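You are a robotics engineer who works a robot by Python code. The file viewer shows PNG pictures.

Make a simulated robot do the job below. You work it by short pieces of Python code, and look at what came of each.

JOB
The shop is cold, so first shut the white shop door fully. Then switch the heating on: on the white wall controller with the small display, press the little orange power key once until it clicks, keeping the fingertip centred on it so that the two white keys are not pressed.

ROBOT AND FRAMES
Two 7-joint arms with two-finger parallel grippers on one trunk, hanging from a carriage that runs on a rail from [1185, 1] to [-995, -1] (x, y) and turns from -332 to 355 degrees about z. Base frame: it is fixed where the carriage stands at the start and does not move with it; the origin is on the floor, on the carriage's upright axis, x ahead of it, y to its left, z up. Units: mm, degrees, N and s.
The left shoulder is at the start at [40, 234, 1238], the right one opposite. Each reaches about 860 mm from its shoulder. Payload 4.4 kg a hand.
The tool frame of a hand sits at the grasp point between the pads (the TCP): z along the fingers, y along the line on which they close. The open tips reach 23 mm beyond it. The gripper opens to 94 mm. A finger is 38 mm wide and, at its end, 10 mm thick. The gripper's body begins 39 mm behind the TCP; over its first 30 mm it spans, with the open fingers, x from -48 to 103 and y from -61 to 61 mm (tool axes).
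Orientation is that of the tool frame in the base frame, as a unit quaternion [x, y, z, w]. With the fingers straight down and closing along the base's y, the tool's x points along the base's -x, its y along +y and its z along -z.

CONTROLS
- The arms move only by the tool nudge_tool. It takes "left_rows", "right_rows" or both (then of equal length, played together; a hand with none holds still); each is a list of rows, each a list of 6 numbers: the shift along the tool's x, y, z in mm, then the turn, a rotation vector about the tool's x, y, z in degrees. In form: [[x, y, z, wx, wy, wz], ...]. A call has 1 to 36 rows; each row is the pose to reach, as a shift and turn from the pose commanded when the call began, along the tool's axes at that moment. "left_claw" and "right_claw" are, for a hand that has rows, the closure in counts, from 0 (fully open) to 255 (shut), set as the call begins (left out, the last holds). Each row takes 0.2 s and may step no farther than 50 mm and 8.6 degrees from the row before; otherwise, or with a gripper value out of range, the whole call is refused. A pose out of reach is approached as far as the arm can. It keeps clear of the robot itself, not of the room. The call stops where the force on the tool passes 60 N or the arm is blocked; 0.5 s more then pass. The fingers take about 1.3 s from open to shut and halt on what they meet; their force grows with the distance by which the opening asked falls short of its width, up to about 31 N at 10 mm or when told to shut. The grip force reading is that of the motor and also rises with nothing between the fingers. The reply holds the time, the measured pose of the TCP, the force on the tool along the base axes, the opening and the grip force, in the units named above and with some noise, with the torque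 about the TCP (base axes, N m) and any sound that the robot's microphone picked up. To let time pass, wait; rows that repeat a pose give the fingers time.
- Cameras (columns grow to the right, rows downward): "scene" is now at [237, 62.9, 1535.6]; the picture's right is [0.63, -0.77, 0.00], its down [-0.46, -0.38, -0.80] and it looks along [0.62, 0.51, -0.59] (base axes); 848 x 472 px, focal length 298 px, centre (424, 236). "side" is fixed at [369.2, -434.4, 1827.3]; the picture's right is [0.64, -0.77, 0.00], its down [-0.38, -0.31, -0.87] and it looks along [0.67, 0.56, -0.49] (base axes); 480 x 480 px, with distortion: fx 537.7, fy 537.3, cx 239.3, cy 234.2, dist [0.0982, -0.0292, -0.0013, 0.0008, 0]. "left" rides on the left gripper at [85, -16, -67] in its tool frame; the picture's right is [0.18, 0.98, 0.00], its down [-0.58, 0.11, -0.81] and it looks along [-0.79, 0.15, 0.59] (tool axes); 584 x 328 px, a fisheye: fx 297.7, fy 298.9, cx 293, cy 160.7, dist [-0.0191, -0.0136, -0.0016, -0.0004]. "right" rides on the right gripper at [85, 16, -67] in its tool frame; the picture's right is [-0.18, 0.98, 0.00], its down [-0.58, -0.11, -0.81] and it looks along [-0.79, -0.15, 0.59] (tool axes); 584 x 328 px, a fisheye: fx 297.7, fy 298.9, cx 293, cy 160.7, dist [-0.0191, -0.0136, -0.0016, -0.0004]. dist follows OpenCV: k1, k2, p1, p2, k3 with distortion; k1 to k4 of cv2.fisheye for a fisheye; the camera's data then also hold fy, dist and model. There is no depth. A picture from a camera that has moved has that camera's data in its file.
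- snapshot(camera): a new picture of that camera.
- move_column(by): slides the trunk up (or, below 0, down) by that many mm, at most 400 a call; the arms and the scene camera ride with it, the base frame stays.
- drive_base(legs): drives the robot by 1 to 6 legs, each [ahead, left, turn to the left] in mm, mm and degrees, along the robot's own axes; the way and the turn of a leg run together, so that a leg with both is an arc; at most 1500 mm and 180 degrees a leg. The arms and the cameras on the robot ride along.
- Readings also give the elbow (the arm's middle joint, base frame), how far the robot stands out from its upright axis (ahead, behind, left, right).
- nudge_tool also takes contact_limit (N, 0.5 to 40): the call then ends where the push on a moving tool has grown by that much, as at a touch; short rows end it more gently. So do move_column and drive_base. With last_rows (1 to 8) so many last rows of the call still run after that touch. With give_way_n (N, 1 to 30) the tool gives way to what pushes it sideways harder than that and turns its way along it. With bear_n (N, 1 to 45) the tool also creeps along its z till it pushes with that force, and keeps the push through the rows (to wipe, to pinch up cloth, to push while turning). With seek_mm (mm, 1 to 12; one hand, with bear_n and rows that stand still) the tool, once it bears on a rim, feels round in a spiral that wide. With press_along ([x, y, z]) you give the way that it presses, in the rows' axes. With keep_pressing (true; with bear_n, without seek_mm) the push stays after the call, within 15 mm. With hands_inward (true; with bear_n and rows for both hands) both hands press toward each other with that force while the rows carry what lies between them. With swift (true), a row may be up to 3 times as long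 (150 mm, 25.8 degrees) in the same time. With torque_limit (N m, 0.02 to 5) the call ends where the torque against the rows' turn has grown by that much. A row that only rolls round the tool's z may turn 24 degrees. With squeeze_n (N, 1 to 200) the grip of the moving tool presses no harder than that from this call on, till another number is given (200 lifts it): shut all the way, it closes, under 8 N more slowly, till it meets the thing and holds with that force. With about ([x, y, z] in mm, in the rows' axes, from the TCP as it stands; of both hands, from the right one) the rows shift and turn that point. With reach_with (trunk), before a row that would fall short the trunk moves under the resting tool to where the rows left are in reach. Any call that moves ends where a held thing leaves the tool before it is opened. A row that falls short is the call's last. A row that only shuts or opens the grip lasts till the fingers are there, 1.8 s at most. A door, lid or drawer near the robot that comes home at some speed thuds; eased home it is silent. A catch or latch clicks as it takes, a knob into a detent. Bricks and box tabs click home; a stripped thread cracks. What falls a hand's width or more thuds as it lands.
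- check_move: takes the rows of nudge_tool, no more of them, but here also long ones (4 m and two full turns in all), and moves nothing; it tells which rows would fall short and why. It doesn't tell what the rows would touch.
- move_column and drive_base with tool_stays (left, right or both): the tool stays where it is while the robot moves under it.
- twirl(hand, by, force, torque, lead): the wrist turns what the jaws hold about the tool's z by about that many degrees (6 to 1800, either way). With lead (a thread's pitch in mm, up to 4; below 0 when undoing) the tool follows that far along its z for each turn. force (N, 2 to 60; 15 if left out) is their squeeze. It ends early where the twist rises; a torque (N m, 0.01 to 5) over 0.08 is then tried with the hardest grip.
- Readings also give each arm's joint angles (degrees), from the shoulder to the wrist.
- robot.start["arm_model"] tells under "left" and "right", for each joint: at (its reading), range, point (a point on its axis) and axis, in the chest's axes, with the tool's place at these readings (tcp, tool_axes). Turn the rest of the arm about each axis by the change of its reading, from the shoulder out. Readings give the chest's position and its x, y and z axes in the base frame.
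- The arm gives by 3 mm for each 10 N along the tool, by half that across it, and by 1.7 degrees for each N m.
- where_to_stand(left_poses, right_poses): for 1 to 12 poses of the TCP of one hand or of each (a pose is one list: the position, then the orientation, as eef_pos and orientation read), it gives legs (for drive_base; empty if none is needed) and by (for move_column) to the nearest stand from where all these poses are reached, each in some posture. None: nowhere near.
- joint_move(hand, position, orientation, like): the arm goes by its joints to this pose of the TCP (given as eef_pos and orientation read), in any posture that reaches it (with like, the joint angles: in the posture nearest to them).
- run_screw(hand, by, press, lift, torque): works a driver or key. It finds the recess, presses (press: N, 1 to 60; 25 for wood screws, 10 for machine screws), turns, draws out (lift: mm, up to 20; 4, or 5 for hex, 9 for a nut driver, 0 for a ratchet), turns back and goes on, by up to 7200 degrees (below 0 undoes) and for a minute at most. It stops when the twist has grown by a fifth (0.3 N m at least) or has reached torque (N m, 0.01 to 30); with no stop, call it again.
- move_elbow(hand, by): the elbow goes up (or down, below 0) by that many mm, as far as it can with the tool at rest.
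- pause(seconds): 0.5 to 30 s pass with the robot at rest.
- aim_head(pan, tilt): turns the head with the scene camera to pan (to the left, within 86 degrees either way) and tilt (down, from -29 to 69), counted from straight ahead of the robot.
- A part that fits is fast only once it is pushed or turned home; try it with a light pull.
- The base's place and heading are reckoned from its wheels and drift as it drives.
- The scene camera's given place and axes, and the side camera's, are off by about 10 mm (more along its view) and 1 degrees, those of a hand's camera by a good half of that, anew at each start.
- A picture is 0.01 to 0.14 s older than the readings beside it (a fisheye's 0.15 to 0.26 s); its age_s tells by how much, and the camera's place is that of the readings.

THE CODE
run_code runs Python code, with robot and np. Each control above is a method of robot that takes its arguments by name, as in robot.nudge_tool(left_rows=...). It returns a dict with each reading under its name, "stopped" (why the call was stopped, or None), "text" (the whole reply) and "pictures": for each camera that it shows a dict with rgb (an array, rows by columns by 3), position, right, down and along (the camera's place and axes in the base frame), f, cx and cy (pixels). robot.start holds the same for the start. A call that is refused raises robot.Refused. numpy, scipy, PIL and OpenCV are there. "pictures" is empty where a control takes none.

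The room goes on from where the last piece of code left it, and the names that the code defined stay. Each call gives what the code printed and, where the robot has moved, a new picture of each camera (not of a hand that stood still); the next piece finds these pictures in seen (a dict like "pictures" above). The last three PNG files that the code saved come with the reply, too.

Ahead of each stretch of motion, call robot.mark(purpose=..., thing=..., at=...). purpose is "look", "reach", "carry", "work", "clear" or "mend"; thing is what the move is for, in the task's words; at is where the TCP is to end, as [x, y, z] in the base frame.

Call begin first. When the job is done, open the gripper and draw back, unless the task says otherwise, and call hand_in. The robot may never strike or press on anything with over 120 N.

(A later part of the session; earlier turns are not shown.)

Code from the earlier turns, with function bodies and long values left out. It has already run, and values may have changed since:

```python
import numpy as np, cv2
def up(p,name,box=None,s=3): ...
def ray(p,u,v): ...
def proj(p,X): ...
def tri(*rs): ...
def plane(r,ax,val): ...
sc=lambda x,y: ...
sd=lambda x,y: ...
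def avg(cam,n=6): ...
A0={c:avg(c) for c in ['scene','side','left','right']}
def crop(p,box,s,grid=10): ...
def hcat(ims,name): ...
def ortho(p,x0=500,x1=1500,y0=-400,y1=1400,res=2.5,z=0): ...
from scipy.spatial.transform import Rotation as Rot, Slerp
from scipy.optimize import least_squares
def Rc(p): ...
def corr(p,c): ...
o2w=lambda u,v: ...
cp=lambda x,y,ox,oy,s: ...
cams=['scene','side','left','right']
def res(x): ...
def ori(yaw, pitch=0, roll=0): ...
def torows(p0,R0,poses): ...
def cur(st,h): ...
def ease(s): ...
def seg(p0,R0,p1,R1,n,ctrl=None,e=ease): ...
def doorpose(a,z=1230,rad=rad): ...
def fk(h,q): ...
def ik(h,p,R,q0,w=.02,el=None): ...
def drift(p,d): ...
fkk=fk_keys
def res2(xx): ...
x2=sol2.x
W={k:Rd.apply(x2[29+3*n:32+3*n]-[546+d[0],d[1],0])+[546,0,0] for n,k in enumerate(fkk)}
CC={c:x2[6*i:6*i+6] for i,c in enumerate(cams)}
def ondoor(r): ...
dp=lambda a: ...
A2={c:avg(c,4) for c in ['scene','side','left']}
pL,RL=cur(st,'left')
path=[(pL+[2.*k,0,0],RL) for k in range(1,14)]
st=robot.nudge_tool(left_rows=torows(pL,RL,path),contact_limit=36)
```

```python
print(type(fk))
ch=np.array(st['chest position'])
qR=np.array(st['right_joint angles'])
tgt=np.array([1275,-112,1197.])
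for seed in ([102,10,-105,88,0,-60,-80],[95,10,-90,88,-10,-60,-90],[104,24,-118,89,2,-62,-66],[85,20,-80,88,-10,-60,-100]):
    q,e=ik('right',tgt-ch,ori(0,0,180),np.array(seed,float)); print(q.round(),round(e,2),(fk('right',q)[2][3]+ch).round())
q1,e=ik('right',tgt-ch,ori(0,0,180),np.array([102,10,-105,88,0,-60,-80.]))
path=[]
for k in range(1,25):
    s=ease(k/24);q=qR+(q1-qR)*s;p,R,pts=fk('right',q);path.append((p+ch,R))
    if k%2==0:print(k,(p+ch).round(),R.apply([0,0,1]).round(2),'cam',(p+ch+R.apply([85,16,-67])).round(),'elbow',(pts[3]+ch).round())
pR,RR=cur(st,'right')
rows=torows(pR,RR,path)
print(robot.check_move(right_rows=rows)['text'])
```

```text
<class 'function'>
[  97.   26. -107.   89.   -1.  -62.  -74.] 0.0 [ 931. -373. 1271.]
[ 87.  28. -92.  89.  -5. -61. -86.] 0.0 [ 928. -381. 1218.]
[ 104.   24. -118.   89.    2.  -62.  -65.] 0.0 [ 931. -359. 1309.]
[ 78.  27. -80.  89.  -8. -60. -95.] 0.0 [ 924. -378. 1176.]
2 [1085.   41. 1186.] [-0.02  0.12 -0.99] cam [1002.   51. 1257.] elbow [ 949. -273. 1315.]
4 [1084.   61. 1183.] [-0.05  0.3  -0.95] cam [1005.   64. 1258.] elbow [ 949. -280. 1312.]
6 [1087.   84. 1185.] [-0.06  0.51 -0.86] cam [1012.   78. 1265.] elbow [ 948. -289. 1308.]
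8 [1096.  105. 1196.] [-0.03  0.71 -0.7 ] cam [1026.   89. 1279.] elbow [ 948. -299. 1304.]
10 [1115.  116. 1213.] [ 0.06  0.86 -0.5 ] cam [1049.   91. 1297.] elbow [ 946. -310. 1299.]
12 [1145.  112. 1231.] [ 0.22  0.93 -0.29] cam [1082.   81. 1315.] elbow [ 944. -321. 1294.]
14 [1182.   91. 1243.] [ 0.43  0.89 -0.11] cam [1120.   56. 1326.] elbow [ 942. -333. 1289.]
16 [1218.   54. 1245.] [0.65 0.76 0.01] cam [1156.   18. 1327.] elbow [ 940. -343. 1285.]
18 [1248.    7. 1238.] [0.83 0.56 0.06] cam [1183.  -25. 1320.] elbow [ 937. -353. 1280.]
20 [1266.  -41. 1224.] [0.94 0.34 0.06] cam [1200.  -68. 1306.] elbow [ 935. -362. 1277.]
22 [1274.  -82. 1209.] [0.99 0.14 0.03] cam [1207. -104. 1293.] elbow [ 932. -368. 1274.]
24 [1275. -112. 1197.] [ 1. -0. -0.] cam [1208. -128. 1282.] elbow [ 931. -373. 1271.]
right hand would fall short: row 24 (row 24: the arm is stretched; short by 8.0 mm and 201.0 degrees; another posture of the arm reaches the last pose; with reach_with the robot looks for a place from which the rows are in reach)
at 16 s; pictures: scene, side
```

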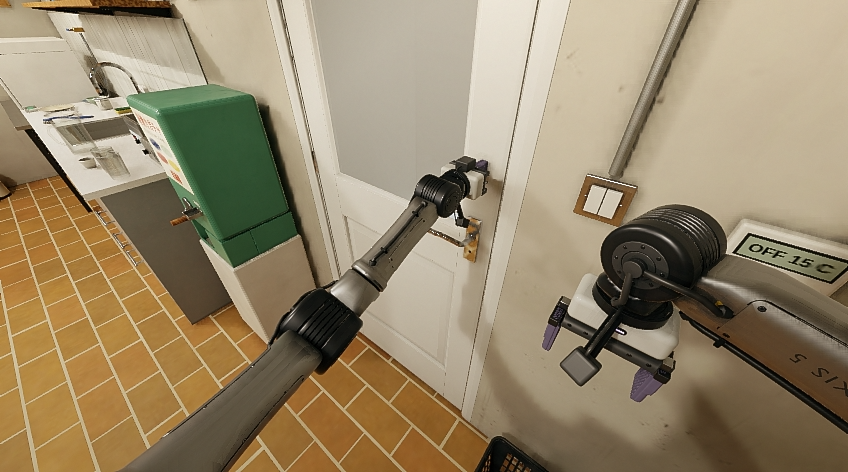

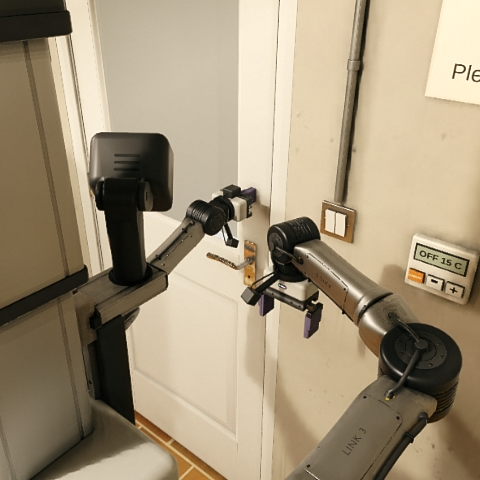

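```python
pL,RL=cur(st,'left')
goal=np.array([1190,400,1225.])
path=seg(pL,RL,goal,ori(0),8,ctrl=[1290,368,1228])
robot.mark(purpose="clear",thing="white shop door",at=goal.tolist())
st=robot.nudge_tool(left_rows=torows(pL,RL,path),left_claw=0)
print(st['text'])
def torows(p0,R0,poses):
    out=[];prev=np.zeros(3)
    for p,R in poses:
        w=np.degrees((R0.inv()*R).as_rotvec());n=np.linalg.norm(w)
        if n>90:
            w2=w*(n-360)/n
            if np.linalg.norm(w2-prev)<np.linalg.norm(w-prev): w=w2
        prev=w; out.append(list(map(float,np.r_[R0.inv().apply(np.array(p)-p0),w])))
    return out
ch=np.array(st['chest position']);qR=np.array(st['right_joint angles']);pR,RR=cur(st,'right')
q1,e=ik('right',tgt-ch,ori(0,0,180),np.array([104,24,-118,89,2,-62,-66.]))
def mk(b,N=26):
    path=[];off=pR-(fk('right',qR)[0]+ch)
    for k in range(1,N+1):
        s=.7*k/N+.3*(k/N)**2*(3-2*k/N);p,R,pts=fk('right',qR+(q1-qR)*s)
        path.append(((p+ch+off*(1-s))*b+(1-b)*(pR+(tgt-pR)*s),R))
    return path
for b in (1,.5):
    path=mk(b);q=qR.copy();print('b',b)
    for i,(p,R) in enumerate(path):
        q,e=ik('right',p-ch,R,q)
        if i%3==1:print(p.round(),q.round(),(fk('right',q)[2][3]+ch).round())
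    rows=torows(pR,RR,path);dr=np.diff(np.r_[np.zeros((1,6)),rows],axis=0)
    print(np.linalg.norm(dr[:,:3],axis=1).max(),np.linalg.norm(dr[:,3:],axis=1).max(),robot.check_move(right_rows=rows)['text'])
```

```text
clock: 18.2
left_eef_pos: [1191.4, 400.1, 1225.7]
left_orientation: [0.002, 0.709, -0.002, 0.705]
left_wrist_force: [-0.4, -0.9, 1.1]
left_ft_torque: [0.0, 0.01, 0.01]
left_gripper_width: 94.0
left_finger_force: 0.0
left_joint angles: [36.0, 36.7, -4.7, 105.6, 23.0, -47.6, 17.4]
left_elbow: [787.8, 455.5, 1011.0]
right_eef_pos: [1086.8, 24.5, 1192.3]
right_orientation: [0.0, 1.0, -0.001, 0.0]
right_wrist_force: [-0.6, -0.1, -0.4]
right_ft_torque: [0.02, 0.0, -0.02]
right_gripper_width: 94.0
right_finger_force: 0.2
right_joint angles: [101.8, 10.3, -88.6, 80.2, -79.1, 95.3, -109.4]
right_elbow: [951.2, -268.2, 1314.5]
left joints allow a turn about the tool's z of: [300.0, -240.0]
trunk travel left (down, up): [-377.0, 393.0]
robot x, y, heading: [546.3, -2.4, -0.2]
stands out: [670.0, 94.0, 533.0, 335.0]
chest position: [543.5, 0.3, 1240.6]
chest axes: [[1.0, -0.0016, 0.0], [0.0016, 1.0, 0.0001], [0.0, -0.0001, 1.0]]
head pan, tilt: [39.3, 36.4]
b 1
[1085.   43. 1185.] [  99.   11.  -86.   81.  -78.   89. -106.] [ 952. -275. 1300.]
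[1086.   74. 1182.] [ 94.  12. -81.  81. -76.  78. -99.] [ 955. -282. 1270.]
[1094.  102. 1189.] [ 88.  13. -76.  83. -76.  65. -90.] [ 955. -290. 1238.]
[1118.  116. 1206.] [ 84.  15. -72.  84. -79.  49. -76.] [ 952. -300. 1209.]
[1158.  107. 1223.] [ 81.  17. -71.  85. -89.  32. -54.] [ 947. -314. 1191.]
[1204.   72. 1231.] [  71.   16.  -60.   86. -124.   28.  -17.] [ 936. -313. 1138.]
[1245.   16. 1227.] [  59.   10.  -41.   87. -155.   37.    4.] [ 913. -280. 1066.]
[1269.  -50. 1213.] [  45.  -20.    5.   86. -161.   43.  -38.] [ 854. -109. 1012.]
[1275. -112. 1197.] [  42.  -20.   13.   86. -161.   33.  -39.] [ 845. -112. 1000.]
24.152276200400063 8.56959213570253 every row is in reach
b 0.5
[1092.   30. 1189.] [  99.   12.  -86.   80.  -78.   90. -108.] [ 951. -284. 1301.]
[1102.   38. 1187.] [  94.   16.  -80.   81.  -75.   80. -103.] [ 951. -307. 1271.]
[1117.   44. 1191.] [ 88.  19. -75.  82. -72.  68. -96.] [ 947. -329. 1236.]
[1141.   42. 1200.] [ 82.  23. -70.  84. -72.  53. -85.] [ 939. -350. 1202.]
[1173.   29. 1209.] [ 78.  26. -69.  87. -78.  34. -67.] [ 929. -370. 1180.]
[1209.    2. 1213.] [  72.   26.  -64.   89. -112.   23.  -25.] [ 918. -375. 1145.]
[1241.  -34. 1211.] [  56.   17.  -41.   91. -150.   34.    2.] [ 899. -325. 1058.]
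[1263.  -75. 1205.] [  43.  -20.    8.   89. -161.   45.  -40.] [ 848. -110. 1004.]
[1275. -112. 1197.] [  42.  -20.   13.   86. -161.   33.  -39.] [ 845. -112. 1000.]
16.280936456238997 8.56959213570253 every row is in reach
at 18 s; pictures: scene, left, side
```

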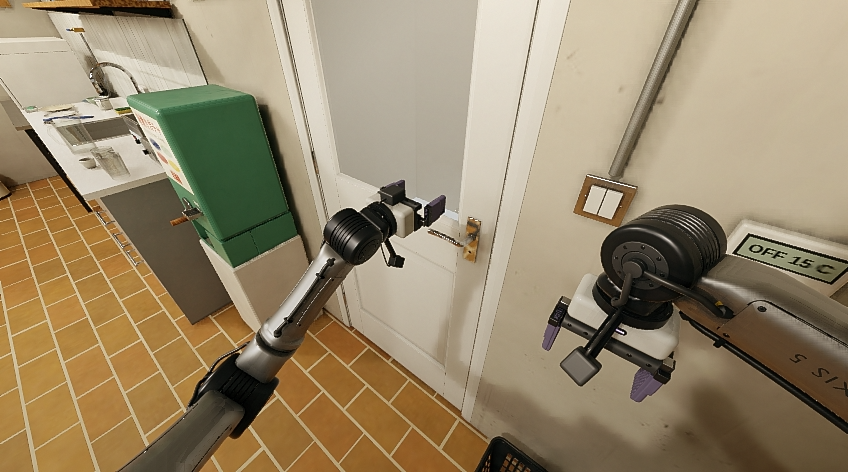

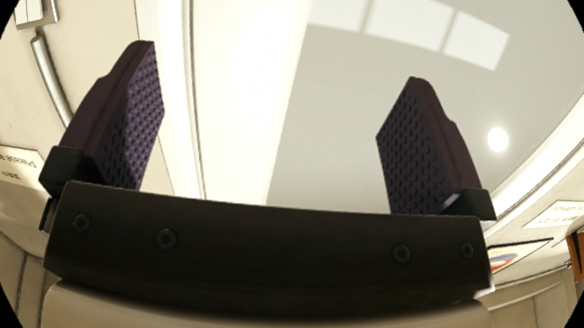

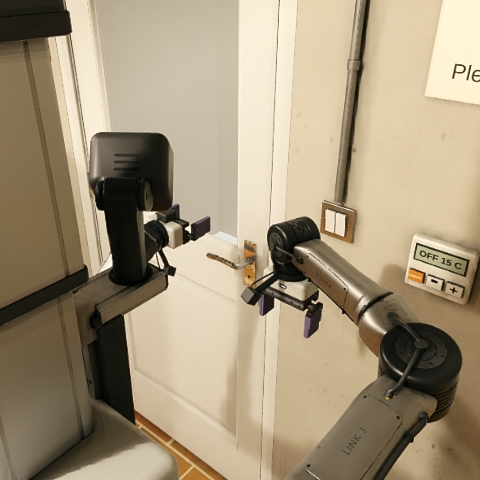

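```python
robot.mark(purpose="reach",thing="orange power key",at=tgt.tolist())
st=robot.joint_move(hand="right",position=tgt.tolist(),orientation=ori(0,0,180).as_quat().tolist(),like=[105,23,-119,89,2,-62,-64])
print(st['text'])
```

```text
clock: 22.5
left_eef_pos: [1191.8, 400.1, 1225.6]
left_orientation: [0.001, 0.709, -0.001, 0.705]
left_wrist_force: [-0.8, -1.0, -0.4]
left_ft_torque: [0.0, -0.03, 0.01]
left_gripper_width: 94.0
left_finger_force: 0.1
left_joint angles: [35.9, 36.6, -4.7, 105.5, 22.9, -47.5, 17.4]
left_elbow: [784.7, 456.0, 1014.8]
right_eef_pos: [1275.8, -111.2, 1197.1]
right_orientation: [0.707, -0.001, 0.708, 0.002]
right_wrist_force: [0.0, 0.1, 0.0]
right_ft_torque: [0.02, 0.02, 0.01]
right_gripper_width: 94.0
right_finger_force: 0.0
right_joint angles: [102.4, 24.1, -116.1, 88.9, 1.0, -62.1, -66.9]
right_elbow: [930.0, -360.7, 1304.5]
trunk travel left (down, up): [-377.0, 393.0]
robot x, y, heading: [546.3, -2.4, -0.2]
stands out: [754.0, 94.0, 532.0, 443.0]
chest position: [543.6, 0.3, 1240.2]
chest axes: [[1.0, -0.0015, 0.0], [0.0015, 1.0, 0.0], [0.0, 0.0, 1.0]]
head pan, tilt: [39.3, 36.4]
at 22 s; pictures: scene, right, side
```

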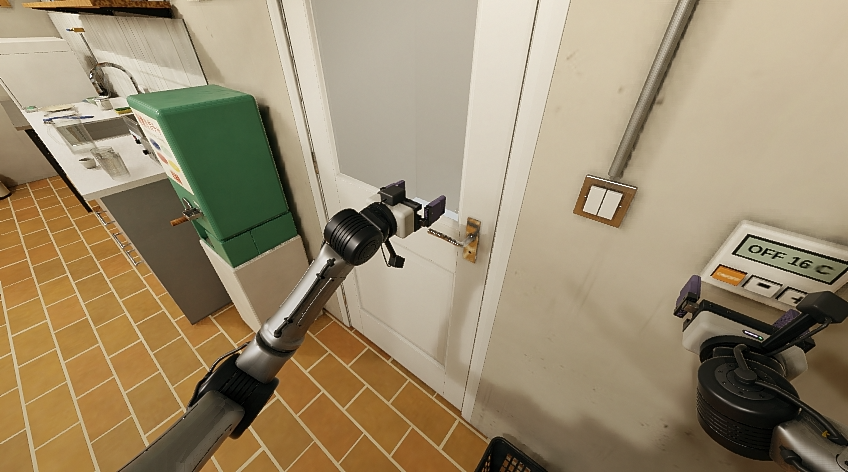

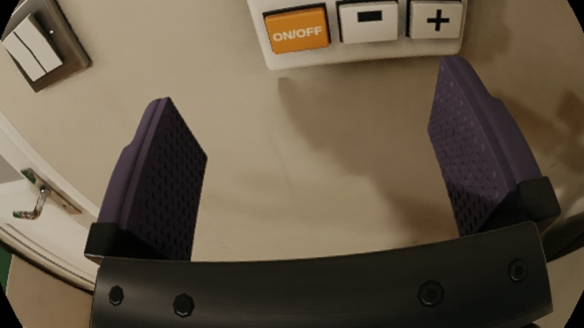

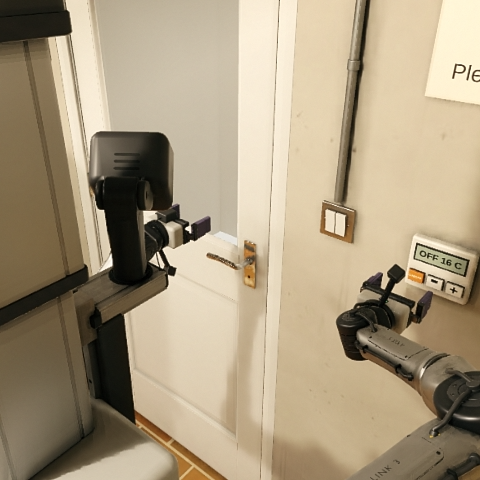

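```python
A3={c:avg(c,4) for c in ['scene','side','right']}
C3={c:corr(A3[c],CC[c]) for c in A3}
crop(A3['right'],(240,0,480,80),6).save('a.png')
hcat([crop(A3['scene'],(670,240,830,330),6),crop(A3['side'],(380,240,470,330),6)],'b.png')
up(A3['right'],'c.png',None,2.5)
for k in ['orange','minus','plus','swBL','keyhole']: print(k,proj(C3['right'],W[k]).round(1),proj(C3['scene'],W[k]).round(1))
```

```text
orange [[290.9  29.7]] [[727.3 275.4]]
minus [[360.5  13.8]] [[762.9 284.7]]
plus [[426.8  17.6]] [[797.2 299.3]]
swBL [[38.6 88.8]] [[572.9 212.5]]
keyhole [[ 21.6 341.7]] [[379.8 303.6]]
at 22 s; pictures: a.png, b.png, c.png
```

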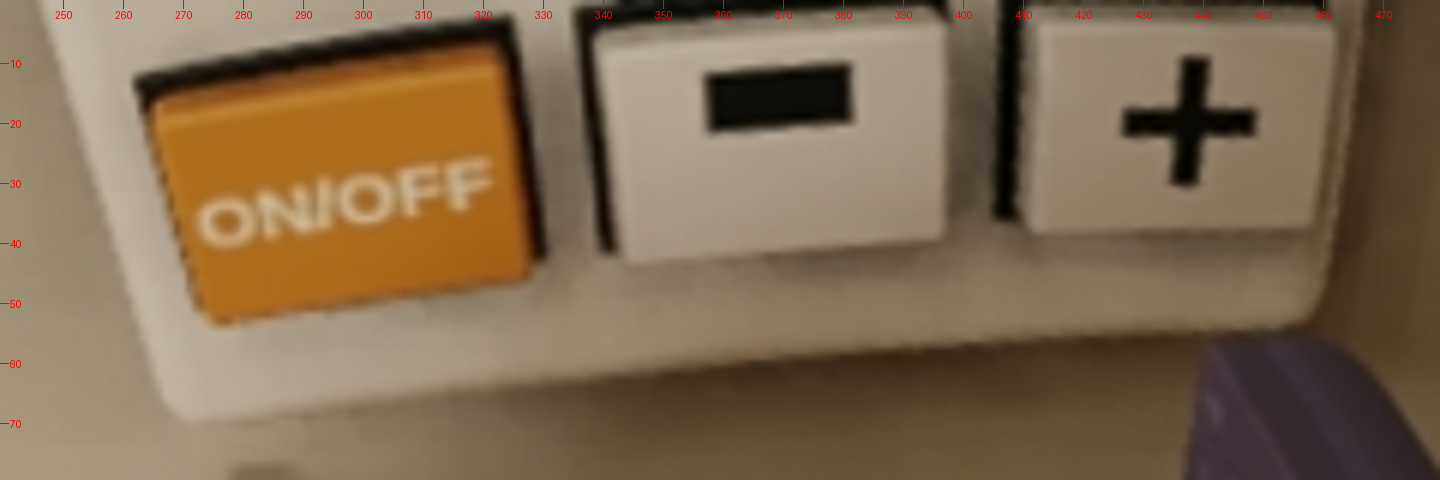

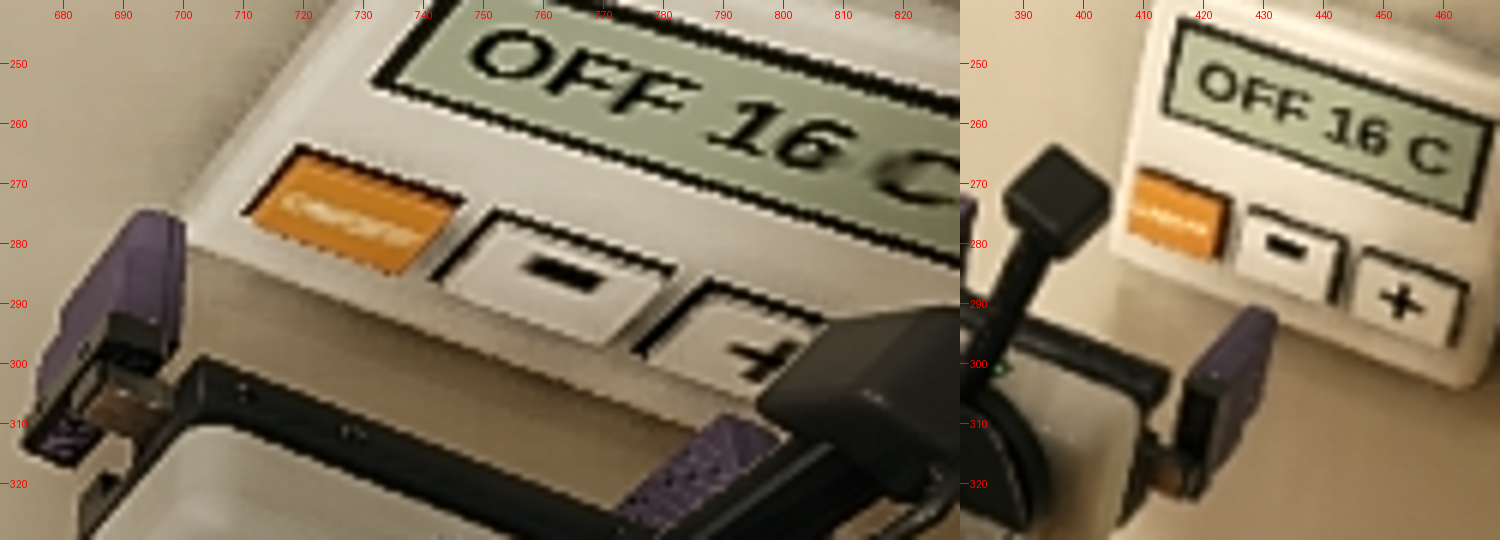

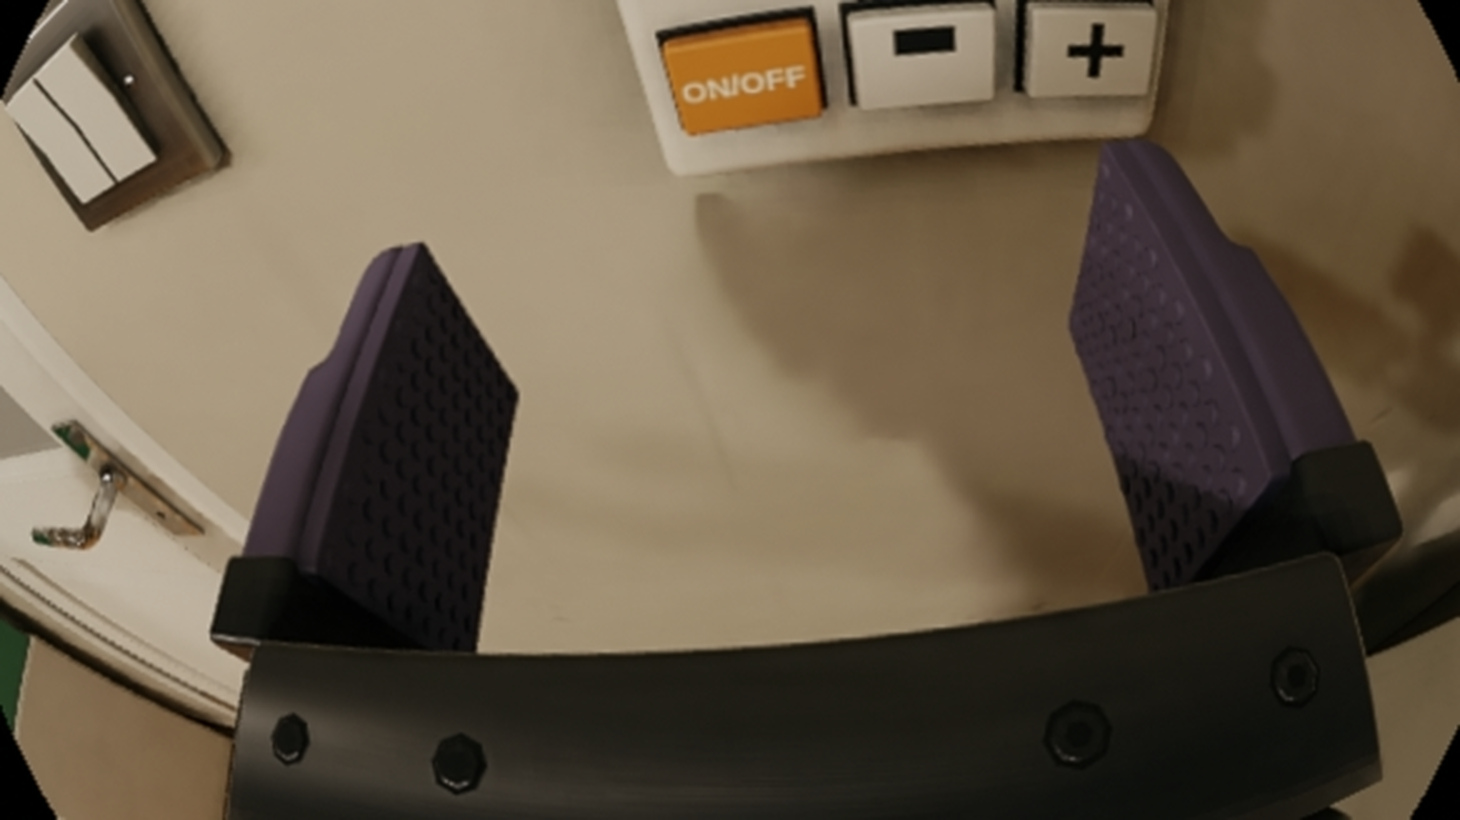

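```python
pR,RR=cur(st,'right')
fing={(19,-47):(421,243),(-19,-47):(519,395),(19,47):(1103,146),(-19,47):(1070,322)}
for name,p in (('raw',A3['right']),('fit',C3['right'])):
    print(name)
    for (a,b),uv in fing.items(): print('  ',(proj(p,pR+RR.apply([a,b,23]))[0]*2.5+.75).round(),uv)
    for X in (1355,1362,1370):
        o=plane(ray(p,*cp(345,202,240,0,6)),0,X);pl=plane(ray(p,*cp(1189,122,240,0,6)),0,X)
        print('  ',X,o,pl,(o[1]-pl[1]).round(1))
    print('  tri',tri(ray(p,*cp(345,202,240,0,6)),ray(C3['scene'],*cp(350,220,670,240,6))))
    print('  corners',[plane(ray(p,*cp(*uv,240,0,6)),0,1362) for uv in [(155,120),(502,66),(533,277),(208,326),(600,50),(624,264)]])
```

```text
raw
   [425. 231.] (421, 243)
   [510. 369.] (519, 395)
   [1000.  141.] (1103, 146)
   [987. 311.] (1070, 322)
   1355 [1355.  -116.9 1199.8] [1355.  -199.1 1201.2] 82.2
   1362 [1362.  -116.3 1196. ] [1362.  -202.4 1197.4] 86.1
   1370 [1370.  -115.6 1191.6] [1370.  -206.2 1193.1] 90.6
  tri (array([1371.1, -115.5, 1191. ]), [0.0, 0.0])
  corners [array([1362. , -100.4, 1208.6]), array([1362. , -133.3, 1208.5]), array([1362. , -133.3, 1184.3]), array([1362. , -100. , 1184.1]), array([1362. , -142.5, 1209. ]), array([1362. , -142.6, 1184.6])]
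fit
   [422. 225.] (421, 243)
   [510. 367.] (519, 395)
   [1016.  133.] (1103, 146)
   [1000.  308.] (1070, 322)
   1355 [1355.  -115.3 1198.2] [1355.  -196.3 1199.5] 81.0
   1362 [1362.  -114.7 1194.3] [1362.  -199.6 1195.8] 84.9
   1370 [1370.  -114.  1189.9] [1370.  -203.4 1191.4] 89.4
  tri (array([1367. , -114.4, 1192.5]), [0.8, 0.8])
  corners [array([1362. ,  -99. , 1206.8]), array([1362. , -131.4, 1206.6]), array([1362. , -131.5, 1182.7]), array([1362. ,  -98.6, 1182.6]), array([1362. , -140.5, 1207.1]), array([1362. , -140.6, 1183. ])]
at 22 s; pictures: none, as the robot has not moved
```

```python
A3['left']=avg('left',4)
st3=st
pL,RL=cur(st,'left')
hcat([crop(A3['right'],(140,85,230,175),8),crop(A3['right'],(410,45,490,145),8)],'a.png')
hcat([crop(A0['left'],(115,25,185,125),8),crop(A0['left'],(360,60,450,150),8)],'b.png')
```

```text
at 22 s; pictures: a.png, b.png
```

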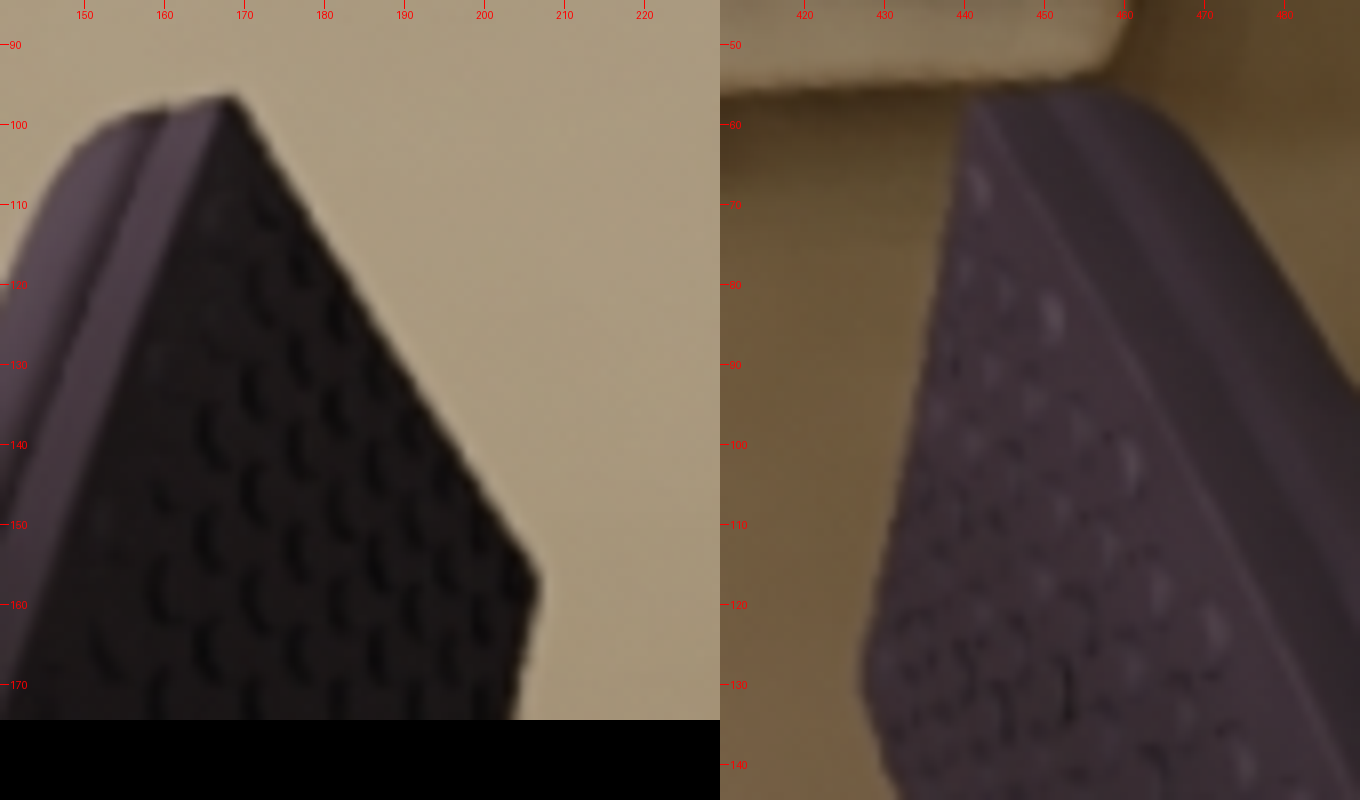

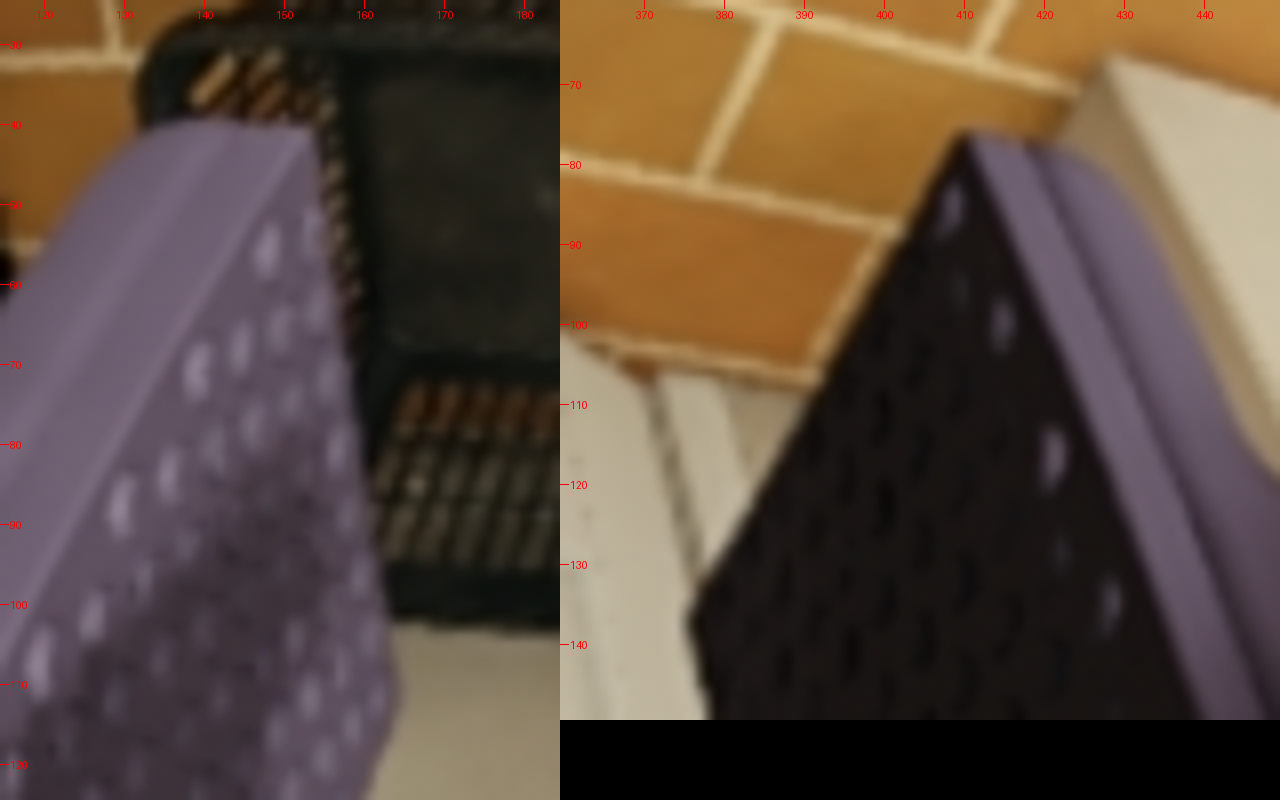

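```python
FG={'right':{(1,-1):cp(232,93,140,85,8),(-1,-1):cp(544,578,140,85,8),(1,1):cp(972-720,92,410,45,8),(-1,1):cp(857-720,685,410,45,8)},
'left':{(1,-1):cp(312,127,115,25,8),(-1,-1):cp(403,700,115,25,8),(1,1):cp(965-560,128,360,60,8),(-1,1):cp(686-560,612,360,60,8)}}
SCR={'right':[(290,738),(459,764),(1078,734),(1295,676)],'left':[(204,557),(416,599),(1002,634),(1166,626)]}
F3={'orange':{'right':cp(345,202,240,0,6),'scene':cp(350,220,670,240,6)},'minus':{'right':cp(779,98,240,0,6),'scene':cp(563,273,670,240,6)},'plus':{'right':cp(1189,122,240,0,6)},'dBL':{'scene':cp(373,84,670,240,6)},'swBL':{'right':cp(90,229,0,0,2.5)}}
TP={'right':(A3['right'],)+cur(st3,'right'),'left':(A3['left'],)+cur(st3,'left')}
_fk=fk
def res3(y):
    xx=y[:len(x2)];g=y[len(x2):];r=list(res2(xx));d=xx[-3:]
    w,hy,tz,sx,sz,s1,s2=g[:7]; r+=[(w-19)/1,(hy-47)/.7,(tz-23)/1.5,(sx-40)/20,(sz+45)/20]
    for h in FG:
        i=cams.index(h);p,p0,R0=TP[h];c=corr(p,xx[6*i:6*i+6])
        for (a,b),uv in FG[h].items(): r+=list((proj(c,p0+R0.apply([a*w,b*hy,tz]))[0]-uv)/1.)
        for yy,uv in zip((-s1,-s2,s2,s1),SCR[h]): r+=list((proj(c,p0+R0.apply([sx,yy,sz]))[0]-cp(*uv,0,0,2.5))/1.5)
    for k in F3:
        n=fkk.index(k)
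        for c,uv in F3[k].items():
            i=cams.index(c); r+=list((proj(drift(corr(A3[c],xx[6*i:6*i+6]),d),xx[29+3*n:32+3*n])[0]-uv)/(.7 if k!='swBL' else 2))
    return np.array(r)
sol3=least_squares(res3,np.r_[x2,19,47,23,40,-45,45,25],loss='soft_l1');x3=sol3.x[:len(x2)]
print(x3[:24].reshape(4,6).round(2),x3[-3:].round(2),sol3.x[len(x2):].round(1))
print(sol3.fun[-52:].round(1))
d=x3[-3:];Rd=Rot.from_euler('z',-d[2],degrees=True)
W={k:Rd.apply(x3[29+3*n:32+3*n]-[546+d[0],d[1],0])+[546,0,0] for n,k in enumerate(fkk)}
for k in ['orange','minus','plus','dTL','dBR','swBL']: print(k,W[k].round(1))
CC={c:x3[6*i:6*i+6] for i,c in enumerate(cams)}
p=corr(A3['right'],CC['right'])
print('corners',[plane(ray(p,*cp(*uv,240,0,6)),0,W['orange'][0]) for uv in [(155,120),(502,66),(533,277),(208,326),(600,50),(624,264)]])
```

```text
[[ 6.25  1.88 19.73 -0.43  1.38  0.3 ]
 [ 2.01 -1.21  9.81  0.38  0.56 -0.23]
 [ 4.74  2.98 11.01 -0.47 -0.05  0.36]
 [-8.53 -7.97 19.17 -0.26  0.25  0.31]] [-5.72 -2.2   0.03] [ 18.5  47.6  26.   25.3 -44.3  40.2  22. ]
[-0.4 -0.5  0.9  2.  -0.7  0.  -0.  -0.4 -0.3 -0.4  0.   0.9  0.1  0.
 -0.1 -0.1  0.1 -0.4 -0.1  0.1 -0.   0.3  0.3 -0.1  0.   0.6 -0.2 -0.2
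 -0.1  0.5 -0.2  0.6 -0.1 -0.1  0.  -0.1 -0.  -0.4  0.1 -0.4 -0.5 -0.2
  0.1 -0.1 -0.4 -0.  -0.2  0.2  0.3 -0.1 -0.   0.3]
orange [1368.1 -107.9 1192.6]
minus [1368.5 -147.7 1197.7]
plus [1368.  -187.8 1193.5]
dTL [1376.8  -95.4 1265.6]
dBR [1374.4 -201.7 1229.4]
swBL [1393.8  141.8 1201.2]
corners [array([1368.1,  -93.1, 1204.2]), array([1368.1, -123.6, 1204. ]), array([1368.1, -123.6, 1181.5]), array([1368.1,  -92.8, 1181.4]), array([1368.1, -132.1, 1204.4]), array([1368.1, -132.2, 1181.7])]
at 22 s; pictures: none, as the robot has not moved
```

```python
pR,RR=cur(st,'right')
goal=np.array([1324,-108,1193.])
robot.mark(purpose="reach",thing="orange power key",at=goal.tolist())
st=robot.nudge_tool(right_rows=torows(pR,RR,seg(pR,RR,goal,ori(0,0,180),8)),right_claw=255)
print(st['text'])
A4={c:avg(c,4) for c in ['scene','side','right']}
up(A4['right'],'a.png',None,2.5)
hcat([crop(A4['scene'],(670,240,830,330),6),crop(A4['side'],(380,240,470,330),6)],'b.png')
```

```text
clock: 24.5
left_eef_pos: [1191.8, 400.1, 1225.8]
left_orientation: [0.002, 0.709, -0.001, 0.705]
left_wrist_force: [0.1, -0.1, -0.1]
left_ft_torque: [0.0, -0.02, -0.02]
left_gripper_width: 94.0
left_finger_force: 0.0
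left_joint angles: [35.9, 36.6, -4.7, 105.5, 22.9, -47.5, 17.4]
left_elbow: [784.7, 456.0, 1014.8]
right_eef_pos: [1323.0, -109.6, 1192.6]
right_orientation: [0.707, 0.001, 0.707, -0.001]
right_wrist_force: [0.1, 0.9, 0.9]
right_ft_torque: [0.0, 0.0, 0.0]
right_gripper_width: 0.0
right_finger_force: 24.8
right_joint angles: [99.6, 19.7, -115.1, 75.5, 0.4, -53.5, -66.7]
right_elbow: [943.5, -334.0, 1288.2]
right joints allow a turn about the tool's z of: [320.0, -130.0]
trunk travel left (down, up): [-377.0, 393.0]
robot x, y, heading: [546.4, -2.4, -0.2]
stands out: [802.0, 94.0, 532.0, 417.0]
chest position: [543.6, 0.4, 1240.2]
chest axes: [[1.0, -0.0015, 0.0], [0.0015, 1.0, 0.0001], [0.0, -0.0001, 1.0]]
head pan, tilt: [39.3, 36.4]
at 25 s; pictures: scene, right, side, a.png, b.png
```

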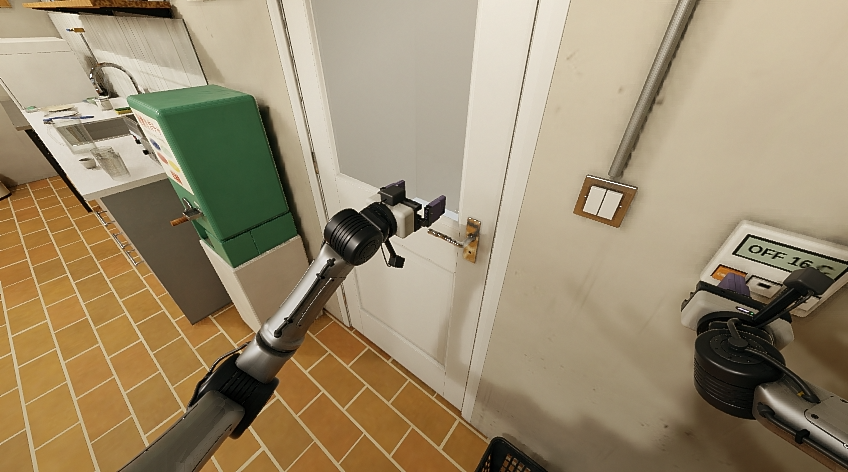

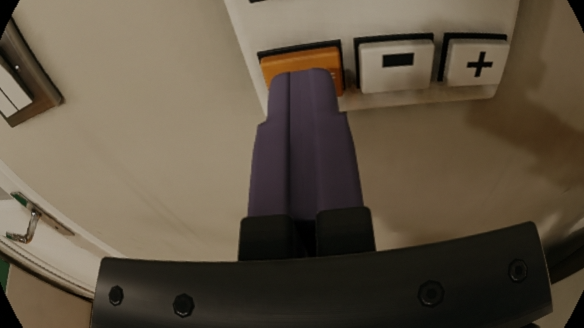

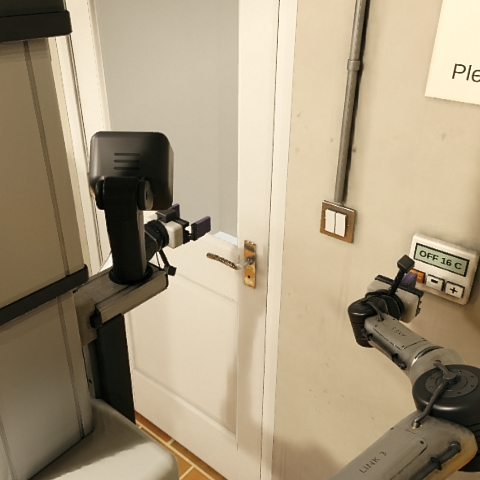

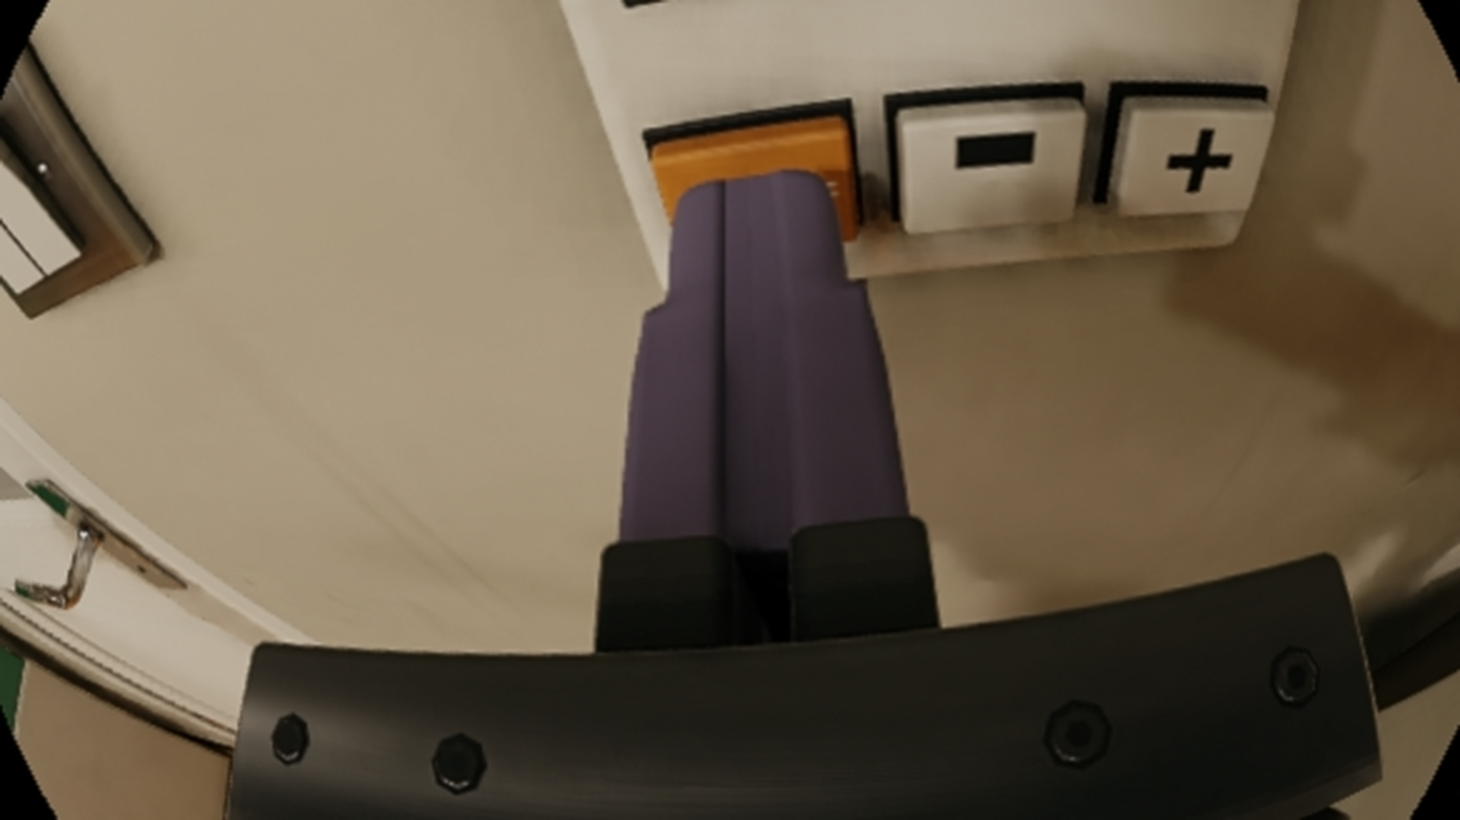

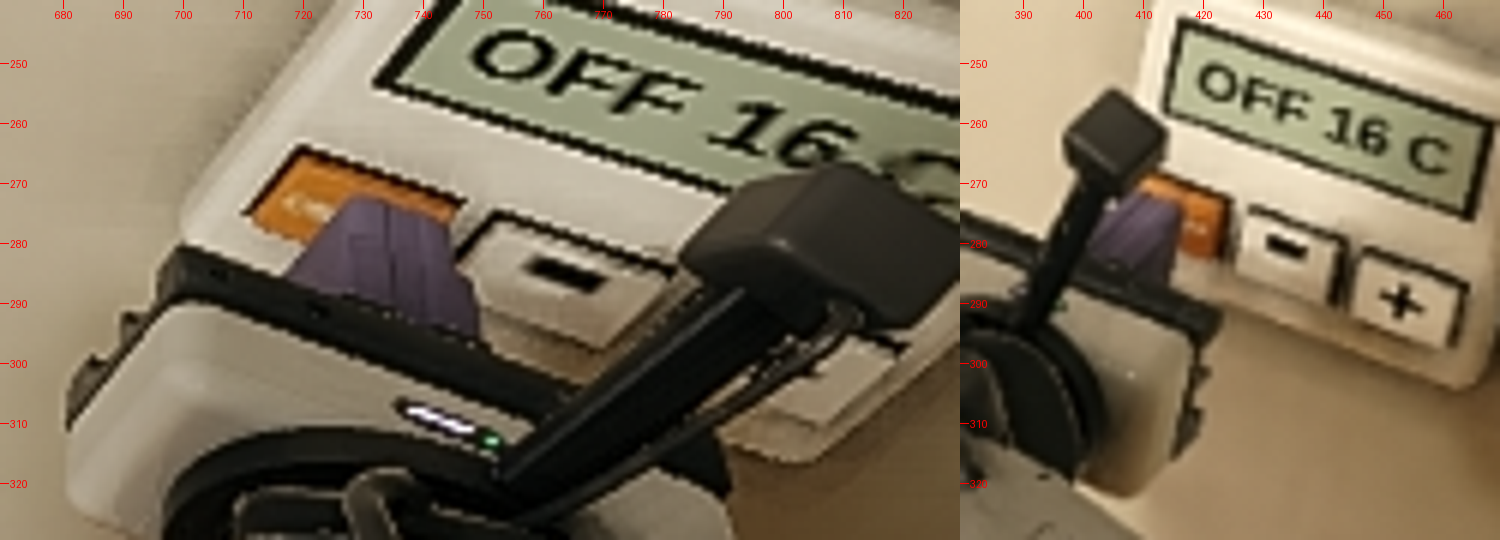

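```python
p4=corr(A4['right'],CC['right']);p3=corr(A3['right'],CC['right']);pR,RR=cur(st,'right')
for nm,a,b in [('plus',(1189,122),(1200,161)),('minus',(779,98),(995,150))]:
    print(nm,tri(ray(p3,*cp(*a,240,0,6)),ray(p4,*cp(*b,0,0,2.5))),plane(ray(p4,*cp(*b,0,0,2.5)),0,1368))
print('orange corners',[plane(ray(p4,*cp(*b,0,0,2.5)),0,1368) for b in [(653,158),(845,128),(858,238)]])
print('tip top mid pred',proj(p4,pR+RR.apply([18.5,0,26]))*2.5,'seen (753,176)')
```

```text
plus (array([1380.5, -193.9, 1186.8]), [0.1, 0.1]) [1368.  -184.9 1196.5]
minus (array([1382.2, -150. , 1190.4]), [0.4, 0.4]) [1368.  -145.3 1200.6]
orange corners [array([1368. ,  -91.8, 1207. ]), array([1368. , -121.5, 1207.4]), array([1368. , -121.9, 1184.6])]
tip top mid pred [[766.39026911 194.47125226]] seen (753,176)
at 25 s; pictures: none, as the robot has not moved
```

```python
R1=ori(0,0,180)
path=[(np.array([1327,-108.8,1192.]),R1),(np.array([1331,-108.2,1191.4]),R1),(np.array([1335,-108,1191.]),R1)]
path+=[(np.array([xx,-108,1191.]),R1) for xx in np.arange(1337,1374,2.)]
e=path[-1][0]
path+=[(e-[b,0,0],R1) for b in (8,20,30)]
robot.mark(purpose="work",thing="orange power key",at=[1353,-108,1191])
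st=robot.nudge_tool(right_rows=torows(pR,RR,path),contact_limit=11,last_rows=3)
print(st['text'])
```

```text
clock: 28.2
left_eef_pos: [1191.7, 400.2, 1225.7]
left_orientation: [0.002, 0.71, -0.001, 0.704]
left_wrist_force: [0.7, 0.4, 0.6]
left_ft_torque: [-0.01, -0.02, 0.01]
left_gripper_width: 94.0
left_finger_force: 0.1
left_joint angles: [36.0, 36.7, -4.7, 105.5, 23.0, -47.6, 17.4]
left_elbow: [784.9, 455.3, 1015.7]
right_eef_pos: [1313.2, -107.0, 1192.4]
right_orientation: [0.706, 0.001, 0.708, -0.001]
right_wrist_force: [-0.8, 0.3, -0.2]
right_ft_torque: [0.01, -0.01, 0.01]
right_gripper_width: 0.0
right_finger_force: 24.4
right_joint angles: [100.3, 20.3, -115.7, 78.2, 0.6, -55.4, -66.3]
right_elbow: [941.6, -338.2, 1290.9]
right joints allow a turn about the tool's z of: [320.0, -130.0]
a touch in row 10; it went on from row 23
trunk travel left (down, up): [-377.0, 393.0]
robot x, y, heading: [546.3, -2.4, -0.2]
stands out: [792.0, 94.0, 533.0, 420.0]
chest position: [544.8, 0.1, 1239.4]
chest axes: [[1.0, -0.0015, 0.0], [0.0015, 1.0, 0.0001], [0.0, -0.0001, 1.0]]
head pan, tilt: [39.3, 36.4]
heard: click
at 28 s; pictures: scene, right, side
```

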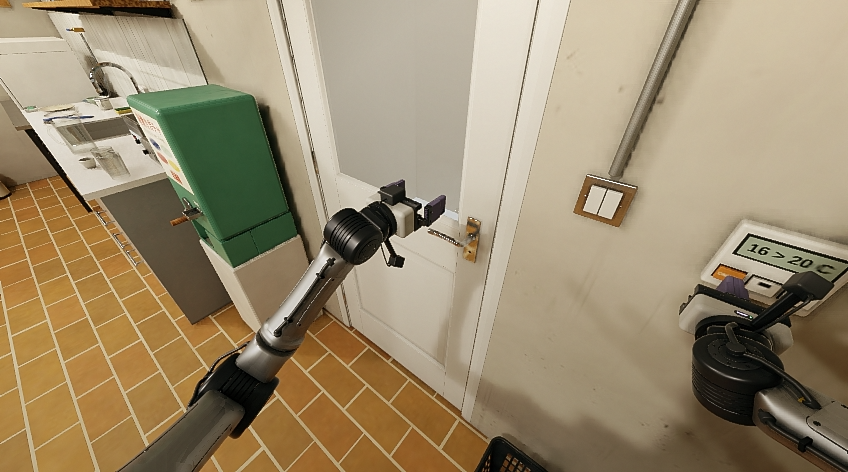

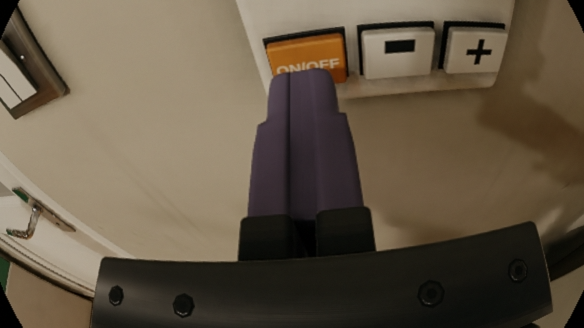

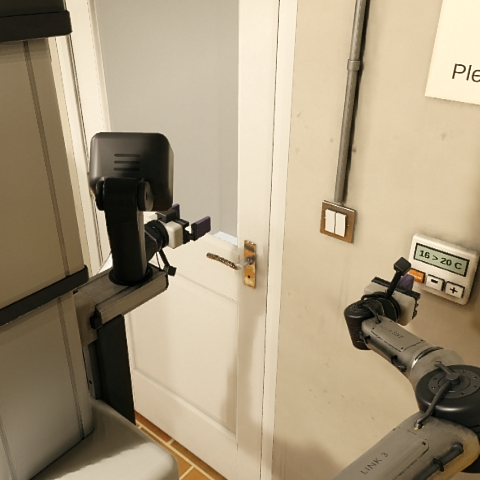

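```python
pR,RR=cur(st,'right')
goal=np.array([1240,-70,1195.])
robot.mark(purpose="clear",thing="orange power key",at=goal.tolist())
st=robot.nudge_tool(right_rows=torows(pR,RR,seg(pR,RR,goal,RR,7)),right_claw=0)
print(st['text'])
A5={c:avg(c,4) for c in ['scene','side']}
hcat([crop(A5['side'],(195,190,480,320),5)],'a.png')
hcat([crop(A5['scene'],(400,150,560,440),3),crop(A5['scene'],(670,200,848,330),5)],'b.png')
```

```text
clock: 30.0
left_eef_pos: [1191.7, 400.1, 1225.7]
left_orientation: [0.001, 0.709, 0.0, 0.705]
left_wrist_force: [0.3, -0.1, 0.4]
left_ft_torque: [0.03, 0.0, 0.0]
left_gripper_width: 94.0
left_finger_force: 0.1
left_joint angles: [36.0, 36.7, -4.7, 105.5, 22.9, -47.5, 17.4]
left_elbow: [784.9, 455.3, 1015.7]
right_eef_pos: [1239.4, -70.5, 1194.9]
right_orientation: [0.707, 0.001, 0.708, 0.0]
right_wrist_force: [-0.3, -0.1, -0.6]
right_ft_torque: [-0.02, 0.01, -0.04]
right_gripper_width: 93.8
right_finger_force: 0.1
right_joint angles: [102.7, 21.3, -115.4, 94.5, 2.6, -69.7, -67.3]
right_elbow: [938.2, -344.3, 1305.0]
right joints allow a turn about the tool's z of: [310.0, -130.0]
trunk travel left (down, up): [-377.0, 393.0]
robot x, y, heading: [546.3, -2.4, -0.2]
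stands out: [719.0, 94.0, 532.0, 421.0]
chest position: [543.1, 0.0, 1240.3]
chest axes: [[1.0, -0.0016, 0.0], [0.0016, 1.0, 0.0], [0.0, 0.0, 1.0]]
head pan, tilt: [39.3, 36.4]
at 30 s; pictures: scene, right, side, a.png, b.png
```

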